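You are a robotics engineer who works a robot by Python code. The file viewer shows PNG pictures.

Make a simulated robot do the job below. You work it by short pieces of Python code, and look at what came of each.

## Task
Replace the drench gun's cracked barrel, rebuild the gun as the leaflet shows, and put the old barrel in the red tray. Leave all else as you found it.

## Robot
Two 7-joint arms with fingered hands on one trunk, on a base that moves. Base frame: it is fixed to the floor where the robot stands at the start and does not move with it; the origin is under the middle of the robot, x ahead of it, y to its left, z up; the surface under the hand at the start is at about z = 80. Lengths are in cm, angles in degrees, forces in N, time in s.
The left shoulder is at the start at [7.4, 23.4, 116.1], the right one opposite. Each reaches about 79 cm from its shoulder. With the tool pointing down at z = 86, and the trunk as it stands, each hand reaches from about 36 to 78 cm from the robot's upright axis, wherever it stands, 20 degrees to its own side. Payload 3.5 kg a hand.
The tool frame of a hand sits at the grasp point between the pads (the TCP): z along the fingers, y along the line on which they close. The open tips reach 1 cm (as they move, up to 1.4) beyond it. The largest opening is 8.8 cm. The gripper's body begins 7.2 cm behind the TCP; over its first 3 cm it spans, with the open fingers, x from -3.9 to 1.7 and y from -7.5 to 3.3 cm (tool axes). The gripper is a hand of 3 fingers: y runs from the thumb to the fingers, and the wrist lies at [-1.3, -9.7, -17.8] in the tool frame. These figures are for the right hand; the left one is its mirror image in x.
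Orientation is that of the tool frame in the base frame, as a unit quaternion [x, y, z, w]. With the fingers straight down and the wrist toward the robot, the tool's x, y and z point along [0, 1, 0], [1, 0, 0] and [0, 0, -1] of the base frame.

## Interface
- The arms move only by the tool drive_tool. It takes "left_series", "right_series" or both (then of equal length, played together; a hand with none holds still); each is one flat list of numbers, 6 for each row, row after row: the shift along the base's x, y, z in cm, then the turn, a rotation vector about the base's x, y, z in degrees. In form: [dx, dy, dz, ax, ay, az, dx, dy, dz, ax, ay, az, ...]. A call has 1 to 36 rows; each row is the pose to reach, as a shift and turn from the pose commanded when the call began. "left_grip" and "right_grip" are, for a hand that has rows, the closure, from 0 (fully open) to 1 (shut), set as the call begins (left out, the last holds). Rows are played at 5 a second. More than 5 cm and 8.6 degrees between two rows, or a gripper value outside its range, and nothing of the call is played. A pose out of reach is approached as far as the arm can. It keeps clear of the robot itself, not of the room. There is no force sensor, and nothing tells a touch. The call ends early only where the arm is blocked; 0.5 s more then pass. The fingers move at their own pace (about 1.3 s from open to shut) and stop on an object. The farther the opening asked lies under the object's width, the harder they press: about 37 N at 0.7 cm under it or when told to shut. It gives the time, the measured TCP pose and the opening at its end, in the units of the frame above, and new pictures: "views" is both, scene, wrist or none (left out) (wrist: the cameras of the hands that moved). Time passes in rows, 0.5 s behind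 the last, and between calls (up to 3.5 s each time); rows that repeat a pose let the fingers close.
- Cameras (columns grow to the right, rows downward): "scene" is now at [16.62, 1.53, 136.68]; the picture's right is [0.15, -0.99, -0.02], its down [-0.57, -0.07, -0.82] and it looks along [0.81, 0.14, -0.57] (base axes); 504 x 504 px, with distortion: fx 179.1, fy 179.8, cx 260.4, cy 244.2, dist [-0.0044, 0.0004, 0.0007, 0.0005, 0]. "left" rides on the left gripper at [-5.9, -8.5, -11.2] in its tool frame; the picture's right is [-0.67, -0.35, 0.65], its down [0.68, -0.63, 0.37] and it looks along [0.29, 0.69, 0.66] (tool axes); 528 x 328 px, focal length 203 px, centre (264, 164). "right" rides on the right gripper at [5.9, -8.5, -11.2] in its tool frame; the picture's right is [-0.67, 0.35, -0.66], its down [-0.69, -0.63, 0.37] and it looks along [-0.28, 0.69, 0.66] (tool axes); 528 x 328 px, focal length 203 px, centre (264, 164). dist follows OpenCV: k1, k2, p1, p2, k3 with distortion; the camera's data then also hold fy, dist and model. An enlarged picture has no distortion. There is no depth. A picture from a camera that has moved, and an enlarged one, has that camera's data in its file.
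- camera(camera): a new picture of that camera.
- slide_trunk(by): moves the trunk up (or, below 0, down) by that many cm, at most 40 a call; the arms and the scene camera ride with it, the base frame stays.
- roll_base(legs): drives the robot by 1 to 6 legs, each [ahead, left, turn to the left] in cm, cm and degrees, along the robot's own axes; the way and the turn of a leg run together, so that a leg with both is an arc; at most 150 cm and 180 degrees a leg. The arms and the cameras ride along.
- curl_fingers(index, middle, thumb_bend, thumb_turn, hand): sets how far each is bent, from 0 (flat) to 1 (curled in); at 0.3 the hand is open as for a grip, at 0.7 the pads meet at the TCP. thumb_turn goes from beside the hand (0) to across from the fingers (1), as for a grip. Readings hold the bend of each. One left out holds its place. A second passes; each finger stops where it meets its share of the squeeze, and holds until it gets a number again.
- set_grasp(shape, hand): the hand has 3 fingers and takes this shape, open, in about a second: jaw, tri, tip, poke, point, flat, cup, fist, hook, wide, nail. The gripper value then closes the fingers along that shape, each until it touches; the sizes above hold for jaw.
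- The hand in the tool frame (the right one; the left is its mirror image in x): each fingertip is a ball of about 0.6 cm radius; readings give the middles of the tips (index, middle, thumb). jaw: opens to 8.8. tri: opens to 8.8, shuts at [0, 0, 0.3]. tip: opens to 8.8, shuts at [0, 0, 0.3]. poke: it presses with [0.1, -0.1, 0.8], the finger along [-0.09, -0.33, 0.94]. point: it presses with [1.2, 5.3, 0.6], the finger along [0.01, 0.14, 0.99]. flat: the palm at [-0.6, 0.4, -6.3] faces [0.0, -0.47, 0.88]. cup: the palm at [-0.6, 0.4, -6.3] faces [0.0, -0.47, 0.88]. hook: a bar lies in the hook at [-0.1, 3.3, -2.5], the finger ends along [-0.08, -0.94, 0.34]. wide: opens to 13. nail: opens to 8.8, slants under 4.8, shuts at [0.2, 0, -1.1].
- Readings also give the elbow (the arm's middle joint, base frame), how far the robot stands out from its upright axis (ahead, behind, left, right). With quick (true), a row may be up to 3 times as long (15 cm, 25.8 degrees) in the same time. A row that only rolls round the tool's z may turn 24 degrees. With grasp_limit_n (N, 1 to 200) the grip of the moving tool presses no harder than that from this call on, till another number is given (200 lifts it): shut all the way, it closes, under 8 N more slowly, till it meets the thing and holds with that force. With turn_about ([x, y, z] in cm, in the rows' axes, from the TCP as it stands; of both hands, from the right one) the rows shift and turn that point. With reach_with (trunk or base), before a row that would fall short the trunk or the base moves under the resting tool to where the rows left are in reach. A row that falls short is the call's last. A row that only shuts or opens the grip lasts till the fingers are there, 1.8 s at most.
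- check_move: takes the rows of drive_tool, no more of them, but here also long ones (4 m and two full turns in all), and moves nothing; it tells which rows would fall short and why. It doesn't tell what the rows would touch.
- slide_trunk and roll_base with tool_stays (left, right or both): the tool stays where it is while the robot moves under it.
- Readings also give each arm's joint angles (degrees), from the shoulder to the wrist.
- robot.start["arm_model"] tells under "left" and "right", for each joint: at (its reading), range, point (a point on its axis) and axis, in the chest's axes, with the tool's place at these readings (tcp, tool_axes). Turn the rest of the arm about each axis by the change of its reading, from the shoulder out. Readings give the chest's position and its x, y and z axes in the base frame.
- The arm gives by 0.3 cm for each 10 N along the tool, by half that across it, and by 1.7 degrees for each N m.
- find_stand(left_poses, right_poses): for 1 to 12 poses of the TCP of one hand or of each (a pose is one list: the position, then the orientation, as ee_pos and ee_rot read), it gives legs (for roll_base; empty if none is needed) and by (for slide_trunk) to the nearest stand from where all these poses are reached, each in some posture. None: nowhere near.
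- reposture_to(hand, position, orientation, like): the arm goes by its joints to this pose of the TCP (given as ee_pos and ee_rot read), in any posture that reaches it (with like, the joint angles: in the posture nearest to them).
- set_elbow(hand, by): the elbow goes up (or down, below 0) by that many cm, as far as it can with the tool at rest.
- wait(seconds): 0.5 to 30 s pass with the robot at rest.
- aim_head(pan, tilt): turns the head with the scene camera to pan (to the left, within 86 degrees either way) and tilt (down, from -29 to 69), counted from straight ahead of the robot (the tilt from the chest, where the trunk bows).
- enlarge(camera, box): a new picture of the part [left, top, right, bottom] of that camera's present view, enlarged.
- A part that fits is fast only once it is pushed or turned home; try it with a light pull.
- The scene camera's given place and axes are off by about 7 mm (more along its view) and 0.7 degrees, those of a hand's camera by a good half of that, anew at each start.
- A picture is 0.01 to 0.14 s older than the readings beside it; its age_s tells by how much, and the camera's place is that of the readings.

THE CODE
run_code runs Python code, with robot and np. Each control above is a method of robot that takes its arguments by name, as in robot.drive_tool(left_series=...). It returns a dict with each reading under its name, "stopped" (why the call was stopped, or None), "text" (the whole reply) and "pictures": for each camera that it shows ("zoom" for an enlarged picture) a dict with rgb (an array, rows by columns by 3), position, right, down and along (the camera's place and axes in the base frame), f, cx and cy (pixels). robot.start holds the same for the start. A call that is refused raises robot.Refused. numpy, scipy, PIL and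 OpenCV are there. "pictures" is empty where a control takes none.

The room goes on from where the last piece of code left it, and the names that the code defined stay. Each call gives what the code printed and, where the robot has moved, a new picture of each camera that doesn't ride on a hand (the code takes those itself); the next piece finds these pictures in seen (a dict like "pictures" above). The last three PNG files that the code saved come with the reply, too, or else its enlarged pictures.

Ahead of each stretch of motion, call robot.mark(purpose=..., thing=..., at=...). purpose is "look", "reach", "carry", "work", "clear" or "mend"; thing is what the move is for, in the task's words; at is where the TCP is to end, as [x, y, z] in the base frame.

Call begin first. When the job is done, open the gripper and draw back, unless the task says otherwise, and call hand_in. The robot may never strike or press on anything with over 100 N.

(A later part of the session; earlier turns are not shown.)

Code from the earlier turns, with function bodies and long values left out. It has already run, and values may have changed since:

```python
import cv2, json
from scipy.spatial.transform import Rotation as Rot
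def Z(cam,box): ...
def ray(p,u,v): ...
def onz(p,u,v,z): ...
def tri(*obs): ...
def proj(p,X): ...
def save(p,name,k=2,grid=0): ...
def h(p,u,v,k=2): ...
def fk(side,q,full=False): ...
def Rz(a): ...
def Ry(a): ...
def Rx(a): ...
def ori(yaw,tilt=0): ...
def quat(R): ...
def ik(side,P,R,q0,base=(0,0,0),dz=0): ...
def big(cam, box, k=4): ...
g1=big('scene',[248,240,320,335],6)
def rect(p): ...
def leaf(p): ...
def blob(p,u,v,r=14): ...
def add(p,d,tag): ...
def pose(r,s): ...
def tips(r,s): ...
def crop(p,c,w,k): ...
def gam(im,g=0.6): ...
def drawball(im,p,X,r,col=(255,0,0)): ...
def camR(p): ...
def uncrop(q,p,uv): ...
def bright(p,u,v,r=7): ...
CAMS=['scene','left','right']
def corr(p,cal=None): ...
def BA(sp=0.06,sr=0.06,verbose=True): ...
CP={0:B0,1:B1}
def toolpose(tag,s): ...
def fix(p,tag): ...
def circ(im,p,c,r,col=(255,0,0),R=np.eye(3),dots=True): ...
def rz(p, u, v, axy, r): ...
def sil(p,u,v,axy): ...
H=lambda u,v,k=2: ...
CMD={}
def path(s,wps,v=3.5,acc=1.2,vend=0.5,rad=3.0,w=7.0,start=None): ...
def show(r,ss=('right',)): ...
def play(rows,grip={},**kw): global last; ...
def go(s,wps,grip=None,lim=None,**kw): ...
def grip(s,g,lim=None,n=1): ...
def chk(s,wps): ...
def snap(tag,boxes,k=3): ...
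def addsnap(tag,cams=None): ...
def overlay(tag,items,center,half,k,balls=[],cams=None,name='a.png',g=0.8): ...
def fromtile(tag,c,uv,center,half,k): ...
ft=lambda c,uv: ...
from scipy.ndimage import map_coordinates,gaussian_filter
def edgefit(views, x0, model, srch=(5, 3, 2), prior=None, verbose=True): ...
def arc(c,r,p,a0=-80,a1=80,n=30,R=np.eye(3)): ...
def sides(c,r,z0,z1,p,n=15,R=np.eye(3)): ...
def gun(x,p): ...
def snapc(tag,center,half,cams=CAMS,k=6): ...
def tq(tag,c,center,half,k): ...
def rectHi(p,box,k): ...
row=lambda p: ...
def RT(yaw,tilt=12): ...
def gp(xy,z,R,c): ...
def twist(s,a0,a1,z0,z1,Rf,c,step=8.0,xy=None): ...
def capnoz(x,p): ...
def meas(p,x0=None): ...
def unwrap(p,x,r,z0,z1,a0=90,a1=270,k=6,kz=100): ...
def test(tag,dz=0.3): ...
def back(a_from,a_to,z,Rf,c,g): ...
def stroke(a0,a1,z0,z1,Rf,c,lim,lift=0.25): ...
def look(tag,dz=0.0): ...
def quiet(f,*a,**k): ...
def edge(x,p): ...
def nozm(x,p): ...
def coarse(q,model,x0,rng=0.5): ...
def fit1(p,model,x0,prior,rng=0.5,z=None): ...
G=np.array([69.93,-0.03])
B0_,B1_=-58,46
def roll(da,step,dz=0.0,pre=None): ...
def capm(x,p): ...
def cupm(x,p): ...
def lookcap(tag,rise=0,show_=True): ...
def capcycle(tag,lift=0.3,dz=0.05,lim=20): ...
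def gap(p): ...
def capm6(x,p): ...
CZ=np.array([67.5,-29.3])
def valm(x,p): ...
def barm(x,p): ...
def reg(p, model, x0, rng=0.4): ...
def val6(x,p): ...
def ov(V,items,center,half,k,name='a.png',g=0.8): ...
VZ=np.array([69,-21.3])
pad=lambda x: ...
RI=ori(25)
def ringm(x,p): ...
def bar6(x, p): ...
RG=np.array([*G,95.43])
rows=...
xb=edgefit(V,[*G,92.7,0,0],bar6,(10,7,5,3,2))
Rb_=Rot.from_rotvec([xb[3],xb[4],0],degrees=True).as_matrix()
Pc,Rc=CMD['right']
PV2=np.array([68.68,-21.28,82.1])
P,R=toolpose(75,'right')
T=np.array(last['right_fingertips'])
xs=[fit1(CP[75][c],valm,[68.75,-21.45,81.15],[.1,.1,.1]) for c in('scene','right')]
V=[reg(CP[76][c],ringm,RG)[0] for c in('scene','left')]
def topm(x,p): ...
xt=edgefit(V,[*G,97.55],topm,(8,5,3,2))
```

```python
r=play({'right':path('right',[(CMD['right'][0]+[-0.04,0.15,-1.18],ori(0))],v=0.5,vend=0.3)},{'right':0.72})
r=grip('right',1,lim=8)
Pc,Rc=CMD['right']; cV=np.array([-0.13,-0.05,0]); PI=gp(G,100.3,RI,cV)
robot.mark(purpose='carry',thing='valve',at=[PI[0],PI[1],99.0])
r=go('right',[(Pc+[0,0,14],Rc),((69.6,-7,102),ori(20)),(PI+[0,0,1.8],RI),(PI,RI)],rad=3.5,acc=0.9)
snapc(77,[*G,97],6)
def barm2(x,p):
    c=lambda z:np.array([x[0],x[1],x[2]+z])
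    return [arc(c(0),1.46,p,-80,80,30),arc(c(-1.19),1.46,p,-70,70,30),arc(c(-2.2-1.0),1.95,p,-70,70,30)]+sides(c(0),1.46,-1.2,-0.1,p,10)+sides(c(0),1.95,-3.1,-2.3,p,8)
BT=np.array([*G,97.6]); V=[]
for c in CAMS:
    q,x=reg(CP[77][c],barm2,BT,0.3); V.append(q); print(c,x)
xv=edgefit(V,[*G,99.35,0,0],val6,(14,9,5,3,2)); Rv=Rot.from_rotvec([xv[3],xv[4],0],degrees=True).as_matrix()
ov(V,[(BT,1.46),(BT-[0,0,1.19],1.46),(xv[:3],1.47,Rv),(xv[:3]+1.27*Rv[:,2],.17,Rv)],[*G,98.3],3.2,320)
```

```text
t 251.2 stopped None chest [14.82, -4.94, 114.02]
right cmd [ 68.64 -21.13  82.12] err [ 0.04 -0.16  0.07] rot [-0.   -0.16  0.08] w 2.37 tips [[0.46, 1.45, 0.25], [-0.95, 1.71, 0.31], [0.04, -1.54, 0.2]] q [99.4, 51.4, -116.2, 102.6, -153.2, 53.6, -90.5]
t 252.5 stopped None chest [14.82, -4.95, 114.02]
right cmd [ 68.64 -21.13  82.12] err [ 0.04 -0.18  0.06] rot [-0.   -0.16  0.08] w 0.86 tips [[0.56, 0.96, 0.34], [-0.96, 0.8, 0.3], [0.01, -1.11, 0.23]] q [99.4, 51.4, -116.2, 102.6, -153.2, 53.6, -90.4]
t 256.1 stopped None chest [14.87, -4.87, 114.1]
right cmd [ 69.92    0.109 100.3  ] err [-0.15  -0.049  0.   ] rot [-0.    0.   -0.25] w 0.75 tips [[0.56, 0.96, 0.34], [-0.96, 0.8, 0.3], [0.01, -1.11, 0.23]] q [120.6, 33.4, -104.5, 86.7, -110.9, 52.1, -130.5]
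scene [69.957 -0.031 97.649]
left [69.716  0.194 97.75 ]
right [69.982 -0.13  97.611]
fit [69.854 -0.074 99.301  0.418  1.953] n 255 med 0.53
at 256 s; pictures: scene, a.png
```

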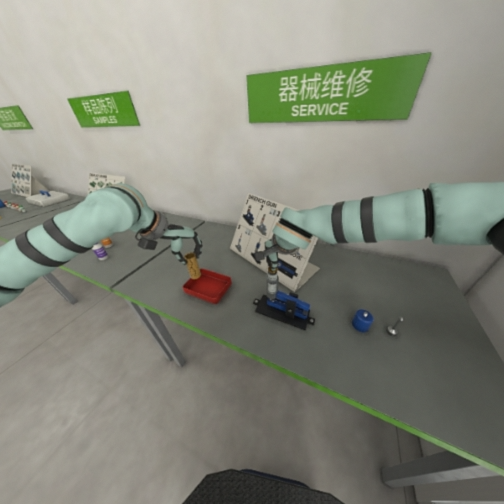

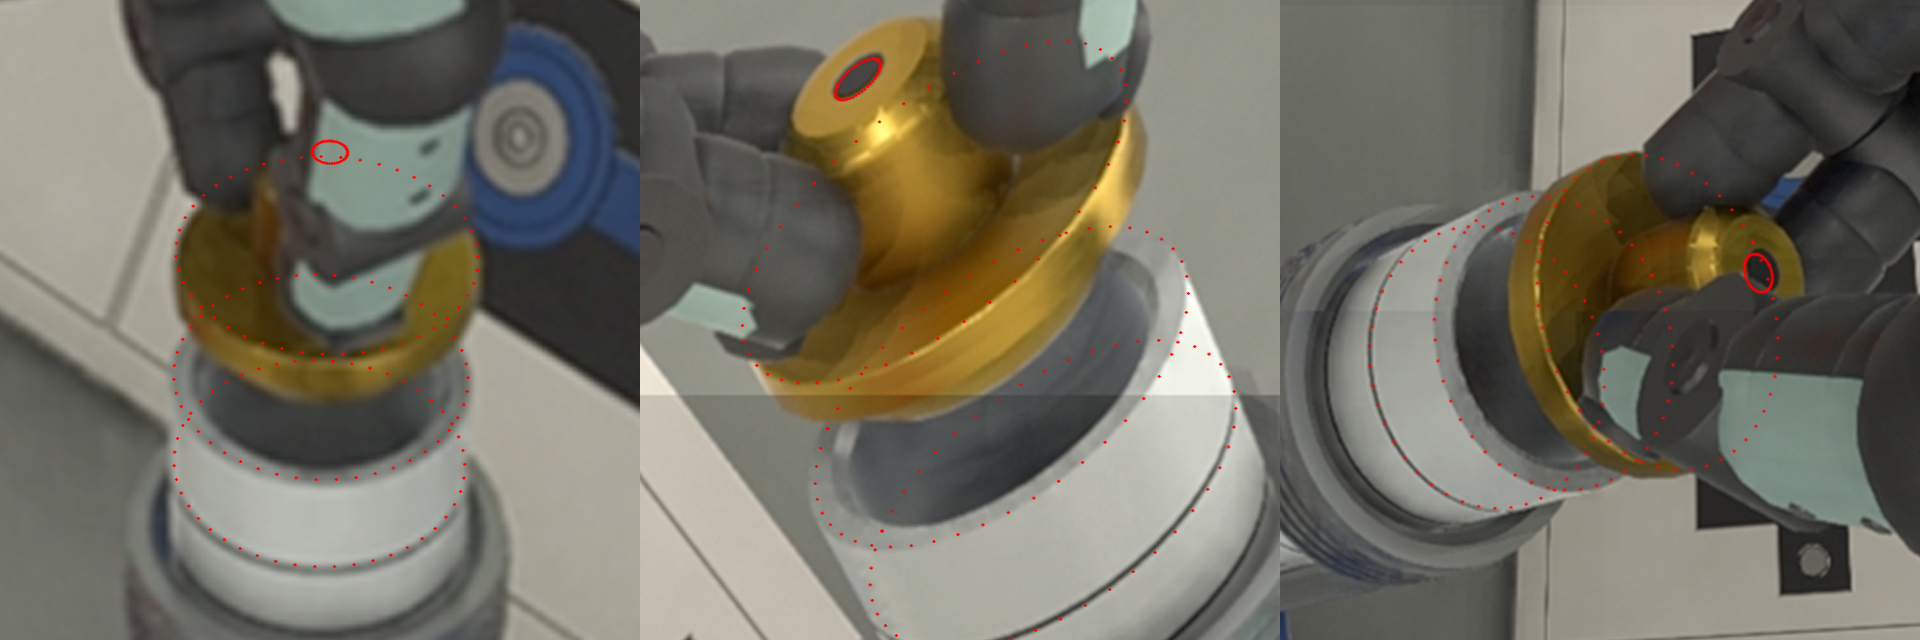

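```python
r=play({'right':[[0.07,0.03,-0.2,0,0,0],[0.1,0.04,-0.5,0,0,0],[0.1,0.04,-0.85,0,0,0],[0.1,0.04,-1.15,0,0,0],[0.1,0.04,-1.42,0,0,0]]})
snapc(78,[*G,97],6)
V=[reg(CP[78][c],barm2,BT,0.3)[0] for c in CAMS]
xv=edgefit(V,[*G,98.02,0,0],val6,(6,4,3,2))
ov(V,[([*G,98.02],1.47)],[*G,97.5],3.2,300)
```

```text
t 257.4 stopped None chest [14.84, -4.86, 114.1]
right cmd [70.02   0.149 98.88 ] err [-0.07  -0.019  0.07 ] rot [ 0.04 -0.16 -0.25] w 0.75 tips [[0.56, 0.96, 0.34], [-0.96, 0.8, 0.3], [0.01, -1.11, 0.23]] q [119.3, 32.6, -105.0, 86.4, -112.5, 51.1, -128.8]
fit [69.916 -0.025 97.993  0.942  3.822] n 244 med 0.4
at 257 s; pictures: scene, a.png
```

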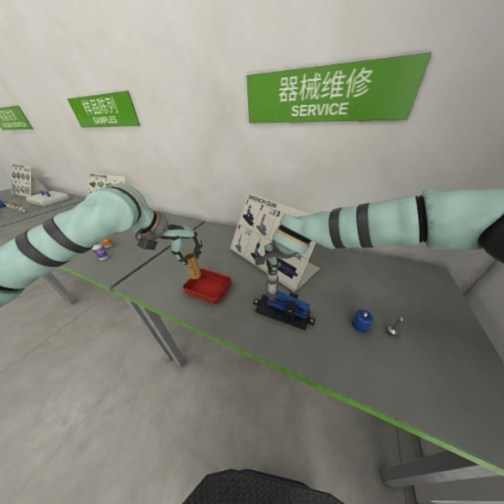

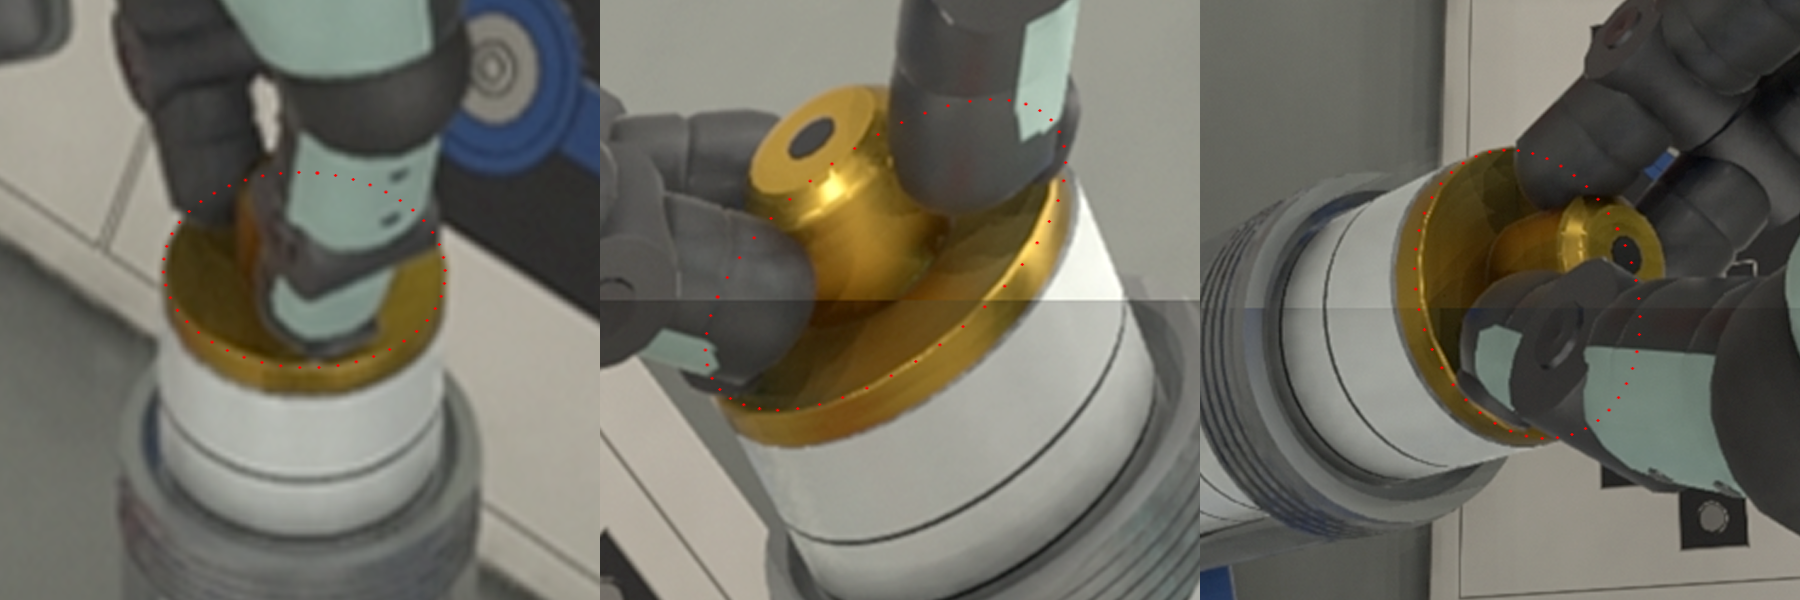

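```python
robot.mark(purpose='clear',thing='valve',at=list(CMD['right'][0]+[0,0,4]))
Pc,Rc=CMD['right']; PC2=np.array([67.33,-29.3,84.3])
rows=path('right',[(Pc+[0,0,4],Rc),((68,-25,98),ori(3)),(PC2+[0,0,7],ori(0)),(PC2+[0,0,2.2],ori(0))],rad=3,acc=1.1)
robot.mark(purpose='reach',thing='cap',at=list(PC2))
r=play({'right':np.vstack([np.zeros((2,6)),rows])},{'right':0.24})
snapc(79,[*CZ,83],7,cams=['scene','right'])
P,R=toolpose(79,'right'); T=np.array(last['right_fingertips']); print(P)
xs=[fit1(CP[79][c],capm,[67.3,-29.4,85.6],[.1,.1,.1]) for c in('scene','right')]; print('rel',xs[1]-P)
overlay(79,[(xs[1],2.03),(xs[1]-[0,0,5.5],2.44)],[*CZ,84],6,300,balls=[(P+R@t,.6) for t in T])
snapc(80,[*G,95],6,cams=['scene','left']); V=[reg(CP[80][c],barm2,BT,0.3)[0] for c in('scene','left')]
xv=edgefit(V,[*G,98.02,0,0],val6,(6,4,3,2)); ov(V,[([*G,98.02],1.47)],[*G,95.5],5,280,name='b.png')
```

```text
t 263.4 stopped None chest [14.87, -4.93, 114.03]
right cmd [ 67.33 -29.3   86.5 ] err [-0.02  0.07  0.15] rot [ 0.16 -0.16  0.32] w 6.69 tips [[0.5, 3.95, 0.27], [-0.91, 4.0, 0.33], [0.01, -3.98, 0.32]] q [104.2, 67.8, -119.5, 110.4, -148.8, 46.9, -98.0]
[ 67.357 -29.32   86.556]
fit [ 67.21  -29.349  85.541] n 137 med 0.46
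fit [ 67.291 -29.357  85.446] n 117 med 0.39
rel [-0.065 -0.037 -1.109]
fit [70.013 -0.05  97.959  1.412  0.695] n 205 med 0.5
at 263 s; pictures: scene, a.png, b.png
```

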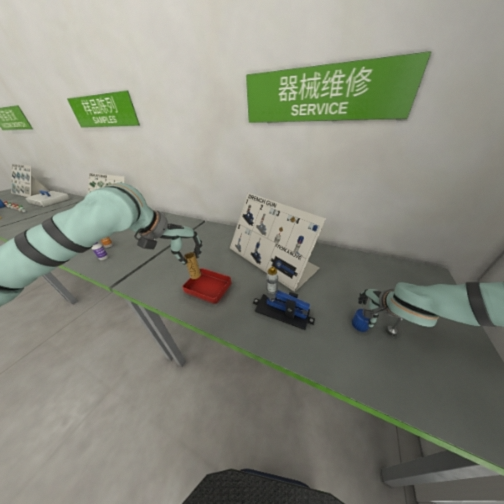

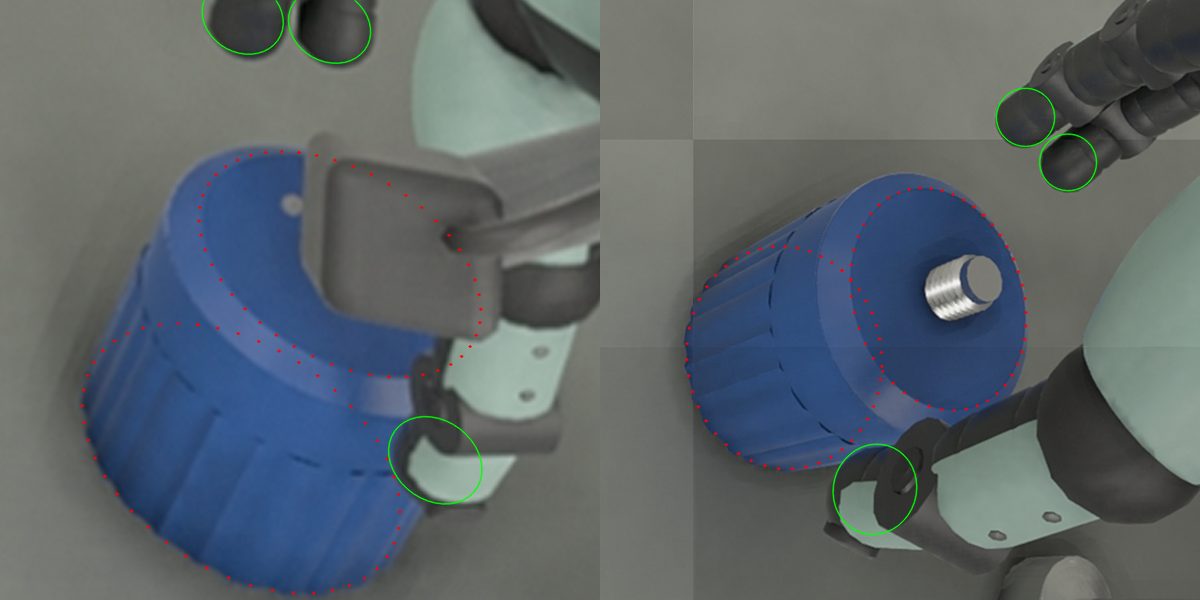

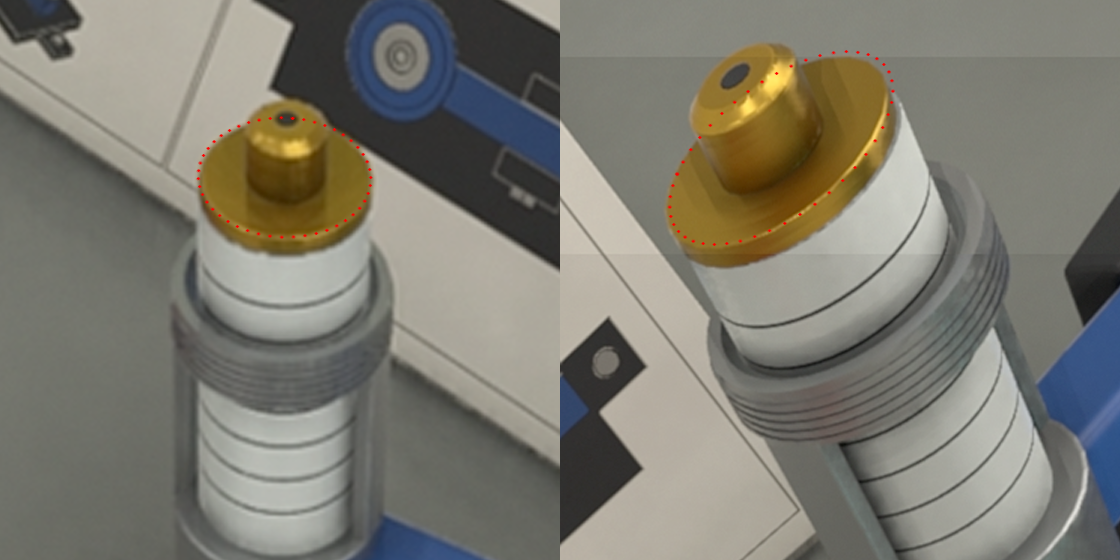

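```python
r=go('right',[(CMD['right'][0]+[-0.07,-0.02,-2.45],ori(0))],v=1.0,vend=0.4)
r=grip('right',1,lim=16)
Pc,Rc=CMD['right']
robot.mark(purpose='carry',thing='cap',at=[*G,99.1])
r=go('right',[(Pc+[0,0,10],Rc),((69.3,-9,105.5),ori(36)),((*G,105.5),ori(B1_)),((*G,102.6),ori(B1_))],rad=3,acc=0.9)
def lowm(x,p):
    c=lambda z:np.array([x[0],x[1],x[2]+z])
    return [arc(c(-1.0),1.95,p,-70,70,30),arc(c(-5.28),1.91,p,-70,60,30),arc(c(-7.7),1.91,p,-70,30,20),arc(c(-2.45),1.46,p,-40,40,15),arc(c(-3.31),1.46,p,-40,40,15),arc(c(-4.17),1.46,p,-40,40,15)]+sides(c(0),1.91,-7.5,-5.4,p,10)
def capfit(tag,ztop,show_=True):
    snapc(tag,[*G,96],9.5); V=[]
    for c in CAMS:
        q,x=reg(CP[tag][c],lowm,RG,0.35); V.append(q); print(c,x)
    x=edgefit(V,[*G,ztop,0,0],capm6,(12,8,5,3,2)); R=Rot.from_rotvec([x[3],x[4],0],degrees=True).as_matrix(); print('mouth',x[:3]-5.5*R[:,2])
    if show_: ov(V,[(RG-[0,0,1],1.95),(RG-[0,0,5.28],1.91),(x[:3],2.03,R),(x[:3]-5.5*R[:,2],2.44,R)],[*G,97],7.5,330)
    return x
x=capfit(81,103.95)
```

```text
t 264.4 stopped None chest [14.87, -4.93, 114.03]
right cmd [ 67.26 -29.32  84.05] err [-0.02 -0.05  0.01] rot [ 0.16 -0.16  0.32] w 6.69 tips [[0.5, 3.95, 0.27], [-0.91, 4.0, 0.33], [0.01, -3.98, 0.32]] q [100.0, 66.0, -118.5, 108.5, -153.1, 46.6, -95.0]
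t 265.9 stopped None chest [14.86, -4.92, 114.03]
right cmd [ 67.26 -29.32  84.05] err [-0.03 -0.04  0.06] rot [ 0.16 -0.16  0.32] w 4.27 tips [[0.47, 2.6, 0.3], [-0.91, 2.53, 0.33], [-0.01, -3.01, 0.19]] q [100.0, 66.0, -118.5, 108.6, -153.2, 46.6, -95.0]
t 270.8 stopped None chest [14.72, -4.82, 114.41]
right cmd [ 69.93  -0.03 102.6 ] err [-0.01  0.02  0.05] rot [ 0.21 -0.09 -0.05] w 3.83 tips [[0.48, 2.44, 0.34], [-0.79, 2.38, 0.34], [-0.13, -2.91, 0.21]] q [117.8, 37.2, -100.5, 82.8, -90.7, 45.0, -166.3]
scene [69.852  0.014 95.393]
left [69.773  0.084 95.521]
right [69.367 -0.221 96.505]
fit [ 70.027  -0.331 104.042  -0.819   1.537] n 216 med 0.74
mouth [69.88  -0.41  98.545]
at 271 s; pictures: scene, a.png
```

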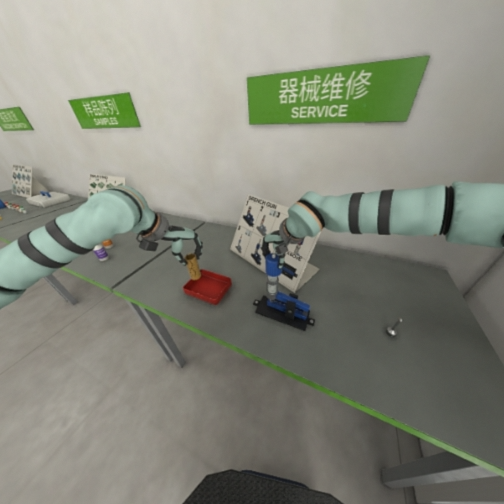

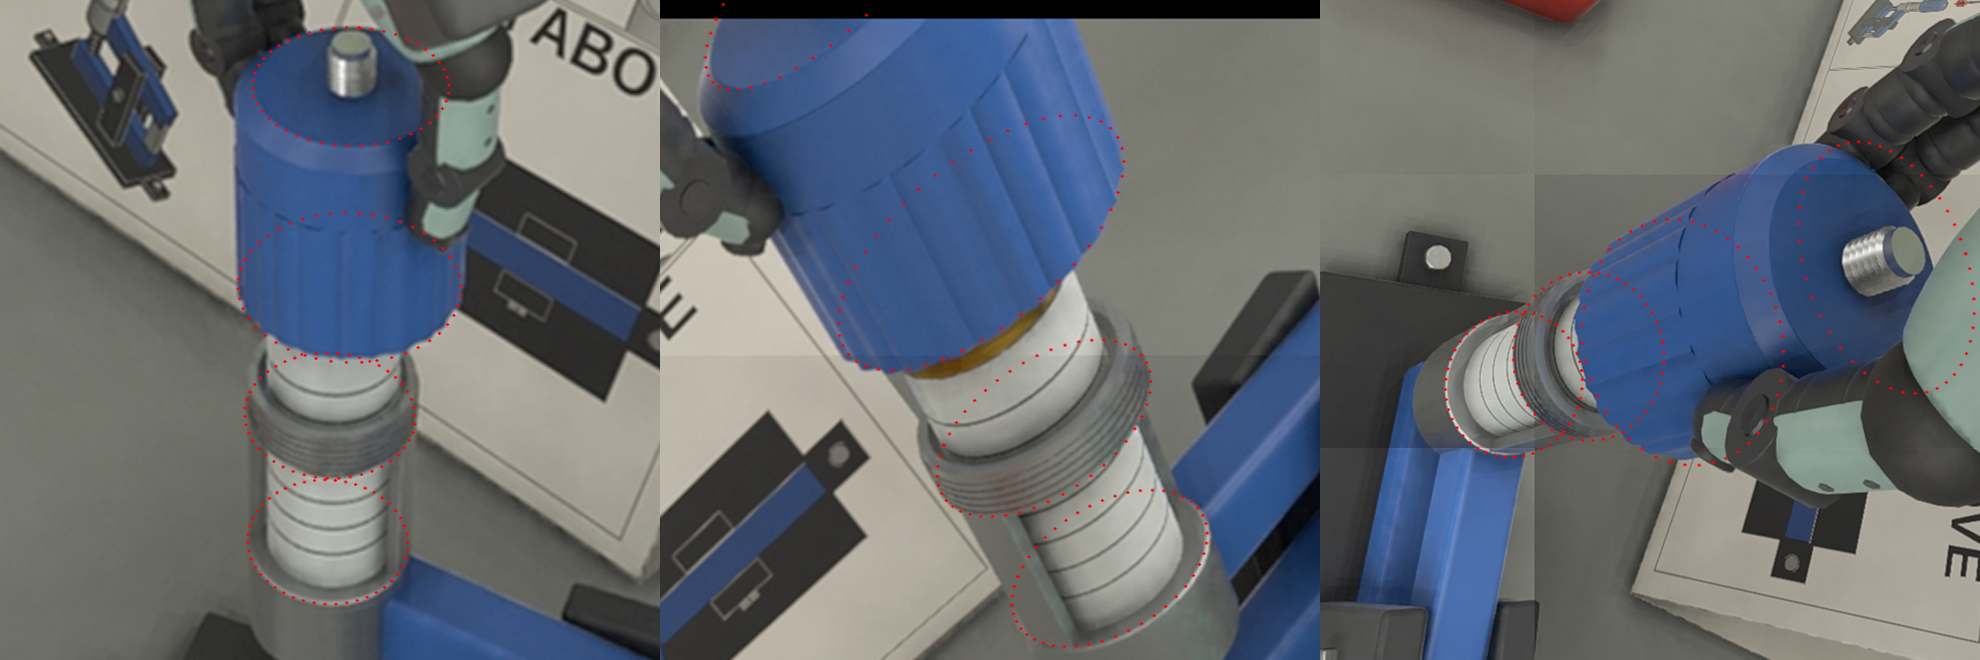

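```python
def reg(p,model,x0,rng=0.35):
    q=corr(p); x0=np.array(x0,float); d=x0-q['position']; d/=np.linalg.norm(d); a=np.cross(d,[0,0,1]); a/=np.linalg.norm(a); b=np.cross(d,a)
    x1,s=coarse(q,model,x0,rng); y0=np.array([(x1-x0)@a,(x1-x0)@b])
    y=edgefit([q],y0,lambda y,p:model(x0+y[0]*a+y[1]*b,p),(int(0.08*s)+2,3,2),verbose=False)
    q['position']=q['position']-y[0]*a-y[1]*b; return q,y
V=[]
for c in CAMS:
    q,y=reg(CP[81][c],lowm,RG); V.append(q); print(c,y)
for VV in (V[:2],V):
    x=edgefit(VV,[70,-0.33,104,0,0],capm6,(12,8,5,3,2)); R=Rot.from_rotvec([x[3],x[4],0],degrees=True).as_matrix(); print('mouth',x[:3]-5.5*R[:,2])
ov(V,[(RG-[0,0,1],1.95),(RG-[0,0,5.28],1.91),(x[:3],2.03,R),(x[:3]-5.5*R[:,2],2.44,R)],[*G,97],7.5,330)
P,Rr=toolpose(81,'right'); xr=fit1(CP[81]['right'],capm6,[69.8,-0.2,104,0,0],[.2,.2,.2,5,5]); print('in tool',Rr.T@(xr[:3]-P),'base rel',xr[:3]-P)
```

```text
scene [-0.057  0.081]
left [0.086 0.089]
right [0.079 0.115]
fit [ 70.045  -0.374 104.043   0.27    0.648] n 202 med 0.43
mouth [69.982 -0.348 98.543]
fit [ 69.94   -0.3   104.112  -0.266   1.163] n 285 med 0.58
mouth [69.828 -0.326 98.613]
fit [ 69.894  -0.385 103.993  -0.145   1.222] n 104 med 0.58
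in tool [-0.189 -0.225 -1.361] base rel [-0.019 -0.298  1.36 ]
at 271 s; pictures: a.png
```

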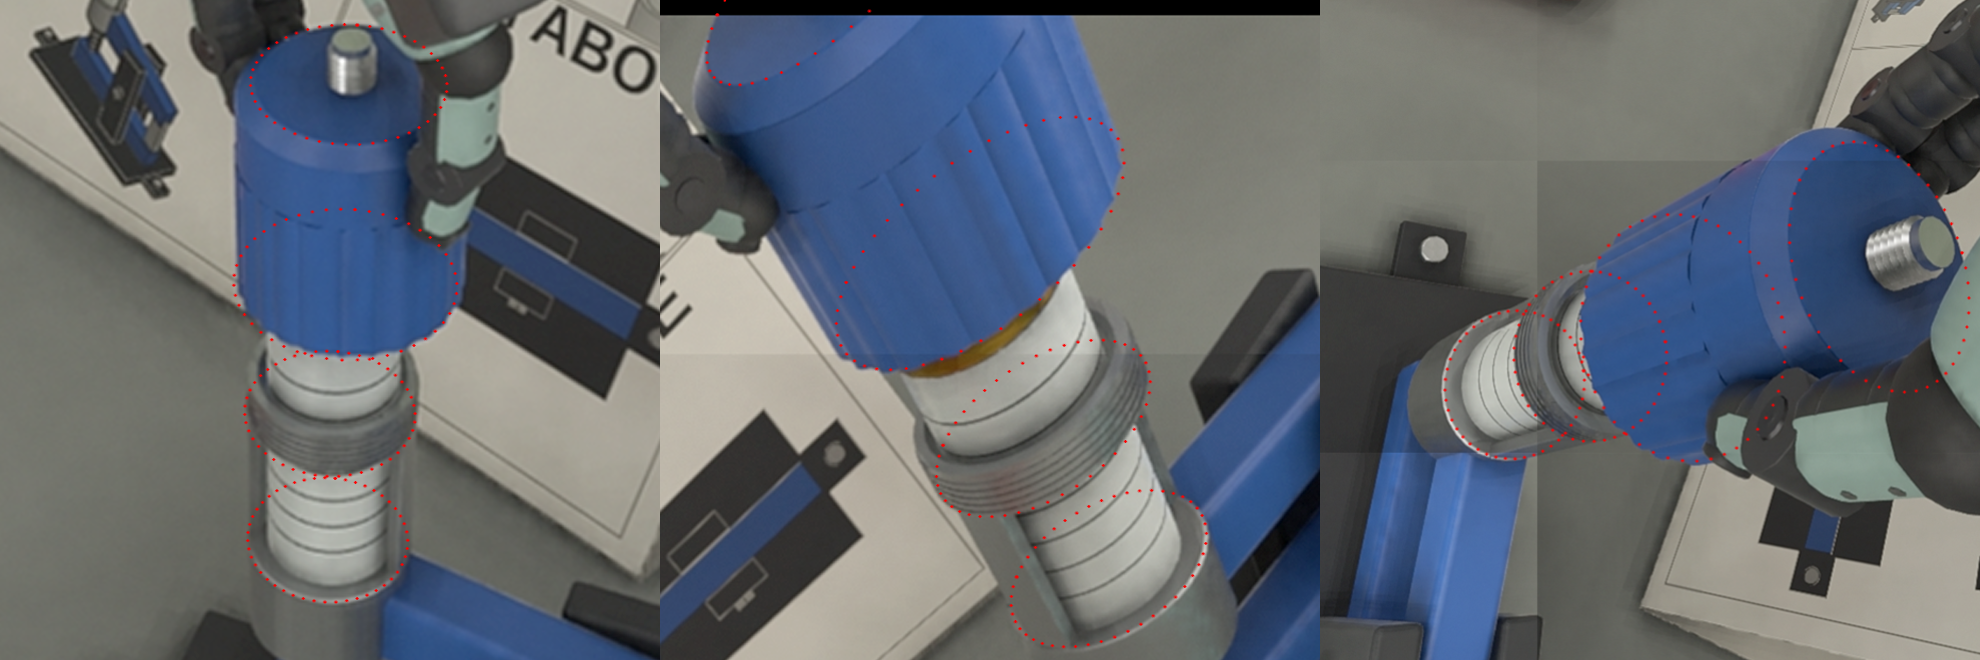

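```python
rows=[[0,0.15,-0.15,0,-0.4,0],[0,0.31,-0.45,0,-0.9,0],[0,0.31,-1.0,0,-0.9,0],[0,0.31,-1.7,0,-0.9,0],[0,0.31,-2.3,0,-0.9,0],[0,0.31,-2.75,0,-0.9,0]]
r=play({'right':rows})
x=capfit(82,101.3,False)
```

```text
t 272.4 stopped None chest [14.74, -4.83, 114.36]
right cmd [69.93  0.28 99.85] err [-0.01 -0.12  0.07] rot [0.32 0.15 0.06] w 3.84 tips [[0.48, 2.44, 0.34], [-0.79, 2.38, 0.34], [0.0, -2.91, 0.23]] q [116.8, 35.8, -103.4, 84.1, -93.7, 40.3, -160.7]
scene [-0.059  0.084]
left [0.094 0.111]
right [0.098 0.064]
fit [ 69.866  -0.094 101.325  -0.089   0.936] n 362 med 0.54
mouth [69.776 -0.103 95.826]
at 272 s; pictures: scene, 1014_zoom.png, 1015_zoom.png, 1016_zoom.png
```

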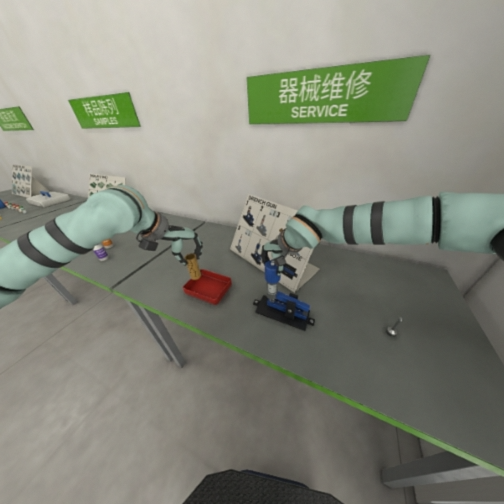

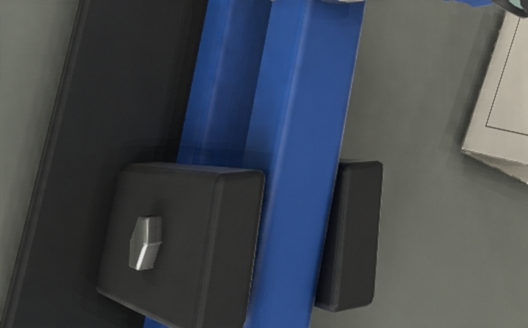

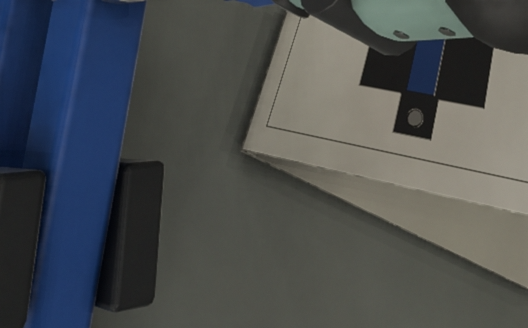

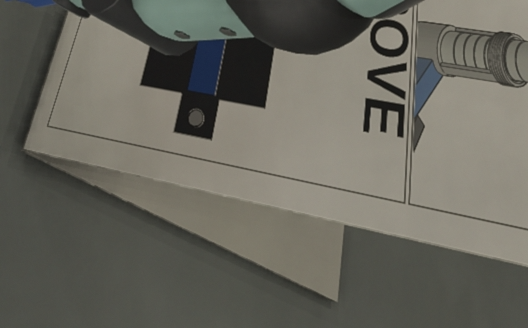

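```python
robot.mark(purpose='work',thing='cap',at=[*G,98.8])
r=play({'right':[[0.1,0.06,-0.15,0,0,0],[0.1,0.06,-0.45,0,0,0],[0.1,0.06,-0.75,0,0,0],[0.1,0.06,-1.0,0,0,0]]})
x=capfit(83,100.5)
```

```text
t 273.4 stopped None chest [14.7, -4.87, 114.37]
right cmd [70.03  0.34 98.85] err [-0.06 -0.05  0.26] rot [ 0.34 -0.1   0.06] w 3.82 tips [[0.48, 2.44, 0.34], [-0.79, 2.38, 0.34], [0.0, -2.91, 0.23]] q [116.0, 35.3, -103.7, 83.7, -94.5, 39.4, -159.8]
scene [-0.055  0.067]
left [0.074 0.093]
right [0.103 0.027]
fit [ 69.979  -0.06  100.553   0.414   0.527] n 353 med 0.54
mouth [69.928 -0.021 95.053]
at 273 s; pictures: scene, a.png
```

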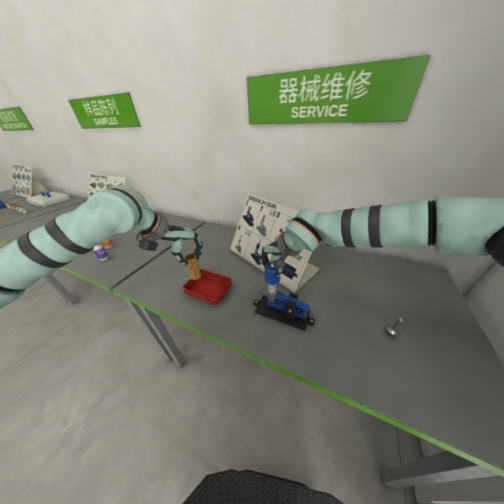

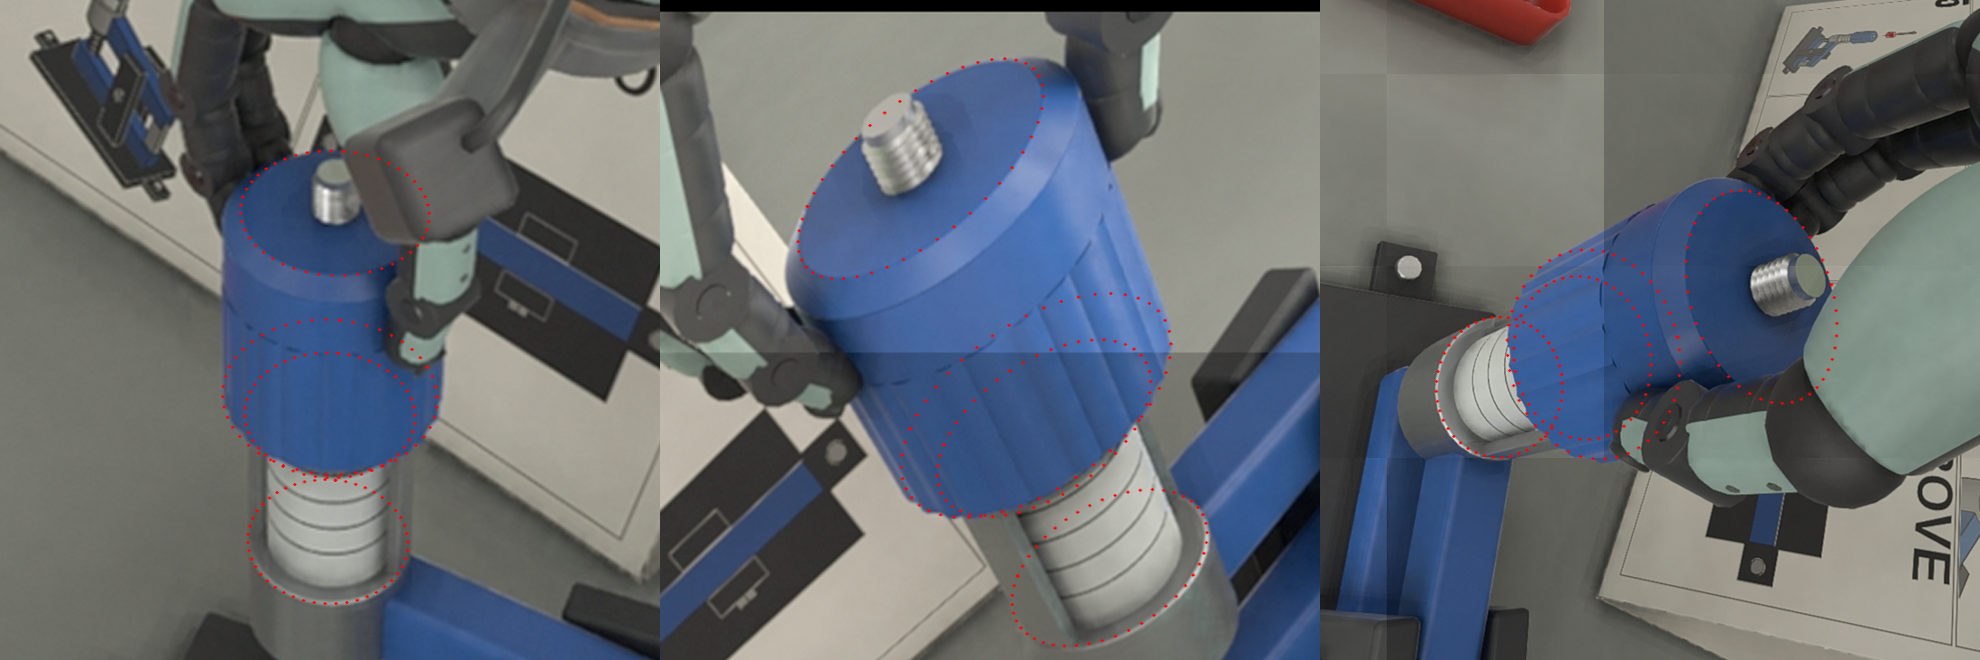

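```python
def orbit(da,cxy,dz,step=8.4):
    n=int(np.ceil(abs(da)/step))+1; w=np.ones(n); w[0]=w[-1]=0.5; t=np.cumsum(w)/w.sum(); P0=CMD['right'][0]; c=np.array([*cxy,P0[2]])
    return np.array([np.r_[c+Rz(da*u)@(P0-c)-P0+[0,0,dz*u],0,0,da*u] for u in t])
r=play({'right':orbit(B0_-B1_,(69.96,0.0),-0.05)})
def caph(tag):
    snapc(tag,[*G,95],7.5,cams=['scene','left']); out=[]
    for c in('scene','left'):
        q,y=reg(CP[tag][c],cuplow,RG,0.3); out.append(gap2(q))
    return np.array(out)
def cuplow(x,p): return lowm(x,p)[1:]
def gap2(q):
    d=q['position'][:2]-G; a0=np.arctan2(d[1],d[0]); im=q['rgb'].astype(np.float32); z=np.arange(96.6,93.6,-0.005); a=a0+np.radians(np.linspace(-22,22,45))
    X=np.stack(np.broadcast_arrays(G[0]+2.44*np.cos(a)[None],G[1]+2.44*np.sin(a)[None],z[:,None]),-1); uv=proj(q,X).astype(np.float32)
    v=cv2.remap(im,uv[...,0],uv[...,1],cv2.INTER_LINEAR).mean(1); bl=(v[:,2]-v[:,0])/v.sum(1); return round(float(z[np.argmax(bl<0.5*bl[:60].mean())]),3)
for nm,p in (('tight',g1),('tight',CP[41]['scene']),('tight',CP[41]['left']),('start',CP[83]['scene']),('start',CP[83]['left'])): print(nm,gap2(reg(p,cuplow,RG,0.4)[0]))
print('after 1',caph(84))
# swing back open, straightening and centring the hand
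P0,Rb=CMD['right']; Pt=np.array([*G,99.0]); Rt=ori(B1_)
rows=path('right',[(Pt,Rt)],v=3.5,w=8.3,acc=3,vend=2); print(len(rows))
r=play({'right':np.vstack([[[0,0,0.1,0,0,0]],rows])},{'right':0.3})
r=grip('right',1,lim=20)
print('before 2',caph(85))
rows=roll(B0_-B1_,14); rows[:,2]=-0.15
r=play({'right':np.vstack([[[0,0,-0.15,0,0,0]],rows])})
print('after 2',caph(86))
overlay(86,[],[*G,96],7,250,g=0.7)
```

```text
t 277.1 stopped None chest [14.94, -4.67, 114.04]
right cmd [70.273 -0.15  98.8  ] err [-0.003  0.02   0.27 ] rot [-0.1  -0.14  0.05] w 3.82 tips [[0.48, 2.36, 0.34], [-0.9, 2.24, 0.16], [0.02, -2.95, 0.23]] q [121.6, 4.2, -109.7, 48.0, -117.7, 112.3, -97.0]
tight 94.495
tight 94.485
tight 94.65
start 95.185
start 95.065
after 1 [95.13  95.045]
13
t 280.3 stopped None chest [14.84, -4.79, 114.27]
right cmd [69.93 -0.03 99.  ] err [-0.05 -0.08  0.03] rot [ 0.13 -0.3   0.21] w 6.22 tips [[0.51, 3.74, 0.32], [-0.91, 3.71, 0.38], [0.0, -3.79, 0.14]] q [108.4, 37.1, -91.7, 84.2, -105.1, 50.0, -163.5]
t 281.8 stopped None chest [14.8, -4.76, 114.27]
right cmd [69.93 -0.03 99.  ] err [-0.02 -0.04  0.03] rot [ 0.02 -0.26  0.21] w 4.05 tips [[0.53, 2.76, 0.34], [-0.98, 2.67, 0.36], [-0.04, -2.65, 0.25]] q [108.3, 37.0, -91.7, 84.0, -105.0, 50.1, -163.6]
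before 2 [95.13  95.075]
t 284.3 stopped None chest [14.8, -4.74, 114.15]
right cmd [69.93 -0.03 98.85] err [-0.06 -0.03  0.15] rot [-0.5   0.09  0.05] w 3.73 tips [[0.64, 2.58, 0.31], [-0.94, 2.47, 0.26], [0.14, -2.68, 0.2]] q [122.2, 4.9, -110.4, 50.1, -115.8, 110.8, -95.0]
after 2 [95.095 95.   ]
at 284 s; pictures: scene, a.png
```

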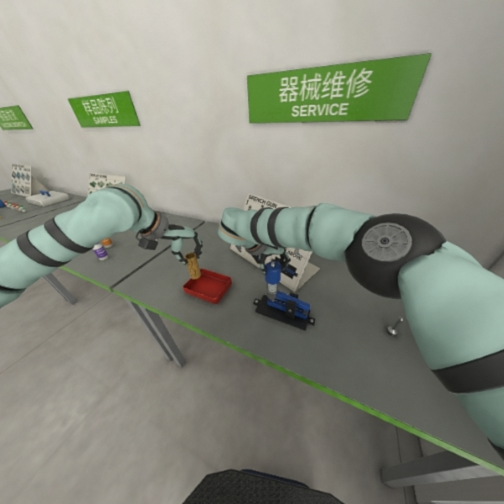

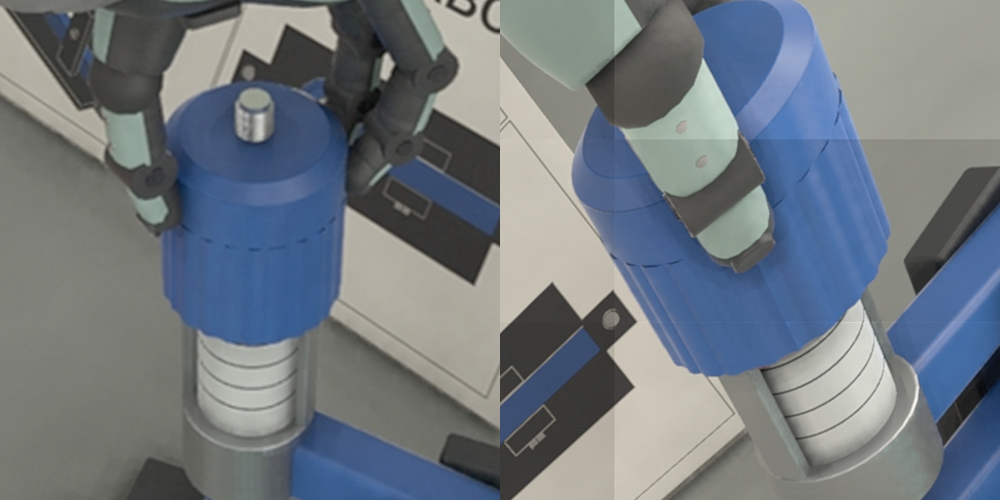

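```python
def roterr(r,s='right'): return Rot.from_matrix(pose(r,s)[1]@CMD[s][1].T).as_rotvec(degrees=True)[2]
def capon(tag,da=B0_-B1_,lim=20,step=14,dz=-0.05,backby=B1_-B0_):
    rows=roll(backby,20)
    quiet(play,{'right':np.vstack([np.zeros((1,6)),rows])},{'right':0.3})
    quiet(grip,'right',1,lim=lim)
    if dz: rows=np.vstack([[[0,0,dz,0,0,0]],roll(da,step)+[0,0,dz,0,0,0]])
    else: rows=roll(da,step)
    r=play({'right':rows}); return r,caph(tag)
non=2; prev=np.array([95.095,95.0])
for i in range(8):
    r,hh=capon(87+i); non+=1; d=(hh-prev).mean(); print(non,hh,round(d,3),'roterr',round(roterr(r),2)); prev=hh
    if r['stopped'] or abs(roterr(r))>0.8 or abs(r['right_fingertips'][2][0])>0.5: break
overlay(87+i,[],[*G,96],7,250,g=0.7)
```

```text
t 291.1 stopped None chest [14.83, -4.69, 114.59]
right cmd [69.93 -0.03 98.8 ] err [0.13 0.02 0.  ] rot [ 0.09 -0.33  0.16] w 3.75 tips [[0.64, 2.7, 0.35], [-0.89, 2.62, 0.31], [-0.01, -2.75, 0.3]] q [121.2, 4.9, -109.7, 50.3, -116.5, 110.1, -93.9]
3 [95.05  94.945] -0.05 roterr 0.16
t 298.1 stopped None chest [14.65, -4.67, 114.29]
right cmd [69.93 -0.03 98.75] err [-0.02  0.02  0.02] rot [-0.08 -0.14  0.05] w 3.75 tips [[0.58, 2.62, 0.3], [-0.87, 2.66, 0.31], [0.18, -2.73, 0.22]] q [121.8, 4.8, -110.3, 50.2, -115.8, 110.2, -94.3]
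4 [95.015 94.91 ] -0.035 roterr 0.05
t 305.0 stopped None chest [14.86, -4.69, 114.45]
right cmd [69.93 -0.03 98.7 ] err [0.06 0.06 0.26] rot [-0.03  0.11  0.27] w 3.81 tips [[0.49, 2.56, 0.25], [-0.99, 2.64, 0.28], [0.1, -2.69, 0.22]] q [122.0, 5.0, -110.9, 50.4, -114.5, 109.3, -94.0]
5 [94.96  94.835] -0.065 roterr 0.27
t 312.1 stopped None chest [14.65, -4.62, 114.37]
right cmd [69.93 -0.03 98.65] err [-0.03  0.    0.16] rot [-0.52 -0.27  0.05] w 3.68 tips [[0.45, 2.58, 0.32], [-1.0, 2.61, 0.32], [0.01, -2.72, 0.18]] q [122.5, 4.3, -112.2, 50.2, -113.5, 108.9, -93.6]
6 [94.905 94.78 ] -0.055 roterr 0.05
t 319.3 stopped None chest [14.82, -4.61, 114.41]
right cmd [69.93 -0.03 98.6 ] err [0.06 0.05 0.11] rot [ 0.14 -0.08 -0.31] w 3.8 tips [[0.55, 2.75, 0.36], [-0.88, 2.65, 0.33], [0.08, -2.7, 0.3]] q [122.6, 4.5, -112.6, 50.4, -112.3, 108.2, -92.9]
7 [94.85  94.725] -0.055 roterr -0.31
t 326.2 stopped None chest [14.74, -4.58, 114.58]
right cmd [69.93 -0.03 98.55] err [0.02 0.12 0.22] rot [-0.39  0.13  0.05] w 3.7 tips [[0.6, 2.6, 0.25], [-0.91, 2.56, 0.31], [0.01, -2.74, 0.29]] q [121.9, 3.8, -112.6, 49.2, -112.8, 108.7, -94.2]
8 [94.775 94.7  ] -0.05 roterr 0.05
t 333.1 stopped None chest [14.76, -4.75, 114.46]
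right cmd [69.93 -0.03 98.5 ] err [-0.06  0.    0.14] rot [-0.11 -0.03  0.05] w 3.77 tips [[0.68, 2.71, 0.3], [-0.99, 2.6, 0.33], [0.2, -2.66, 0.34]] q [122.8, 4.0, -113.7, 50.0, -111.0, 107.4, -93.0]
9 [94.72  94.625] -0.065 roterr 0.05
t 340.3 stopped None chest [14.84, -4.7, 114.24]
right cmd [69.93 -0.03 98.45] err [-0.03  0.06 -0.01] rot [-0.33 -0.09 -0.09] w 3.72 tips [[0.64, 2.64, 0.23], [-0.96, 2.6, 0.32], [0.05, -2.65, 0.33]] q [123.4, 3.7, -114.6, 50.0, -109.8, 107.1, -93.0]
10 [94.66 94.57] -0.058 roterr -0.09
at 340 s; pictures: scene, a.png
```

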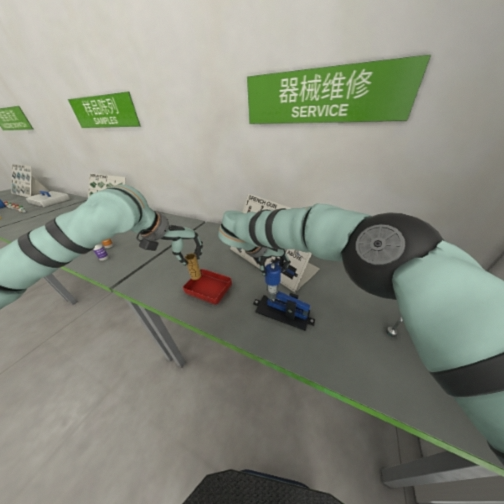

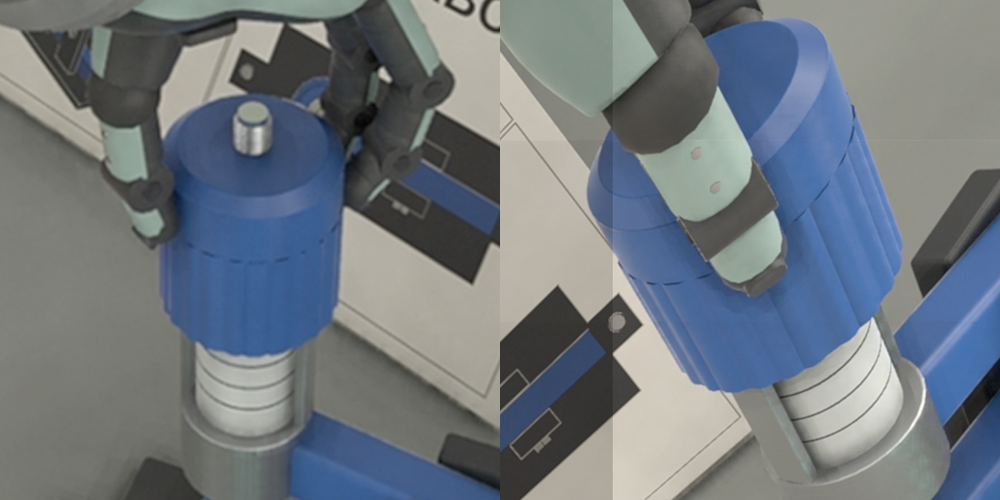

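```python
def band(tag,c='scene'):
    p=CP[tag][c]; x=quiet(fit1,p,capm,[*G,100.0],[.05,.05,.05]); im=unwrap(p,x,2.44,-2.25,-1.65,a0=110,a1=260).astype(float).sum(2)
    prof=np.median(im,0)-im.min(0); return gaussian_filter(prof/np.median(im,0),3),unwrap(p,x,2.44,-3.0,-1.4,a0=110,a1=260)
def capstep(tag,da,step=9):
    r=play({'right':roll(da,step)}); hh=caph(tag); print('  h',hh,'roterr',round(roterr(r),2)); return r
quiet(play,{'right':np.vstack([np.zeros((1,6)),roll(B1_-B0_,20)])},{'right':0.3})
quiet(grip,'right',1,lim=20); print(caph(100)); ims=[band(100)[1]]
for i in range(3):
    r=capstep(101+i,-34.67); ims.append(band(101+i)[1])
    if abs(roterr(r))>0.8 or abs(r['right_fingertips'][2][0])>0.5: break
save(gam(np.vstack(ims),0.6),'a.png',1)
```

```text
[94.65  94.565]
t 346.3 stopped None chest [14.75, -4.75, 114.37]
right cmd [69.93 -0.03 98.45] err [-0.01  0.13 -0.03] rot [ 0.   -0.    0.28] w 3.82 tips [[0.6, 2.67, 0.28], [-0.86, 2.72, 0.27], [-0.26, -2.67, 0.22]] q [119.3, 29.6, -104.9, 86.1, -119.7, 61.0, -116.2]
  h [94.65 94.56] roterr 0.28
t 347.7 stopped None chest [14.77, -4.8, 114.37]
right cmd [69.93 -0.03 98.45] err [ 0.07 -0.03  0.07] rot [ 0.03 -0.67  1.17] w 3.58 tips [[0.8, 2.6, 0.27], [-0.86, 2.72, 0.27], [-0.84, -2.53, 0.17]] q [123.8, 18.6, -109.2, 76.2, -118.1, 82.4, -96.6]
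  h [94.645 94.535] roterr 1.17
at 348 s; pictures: scene, a.png
```

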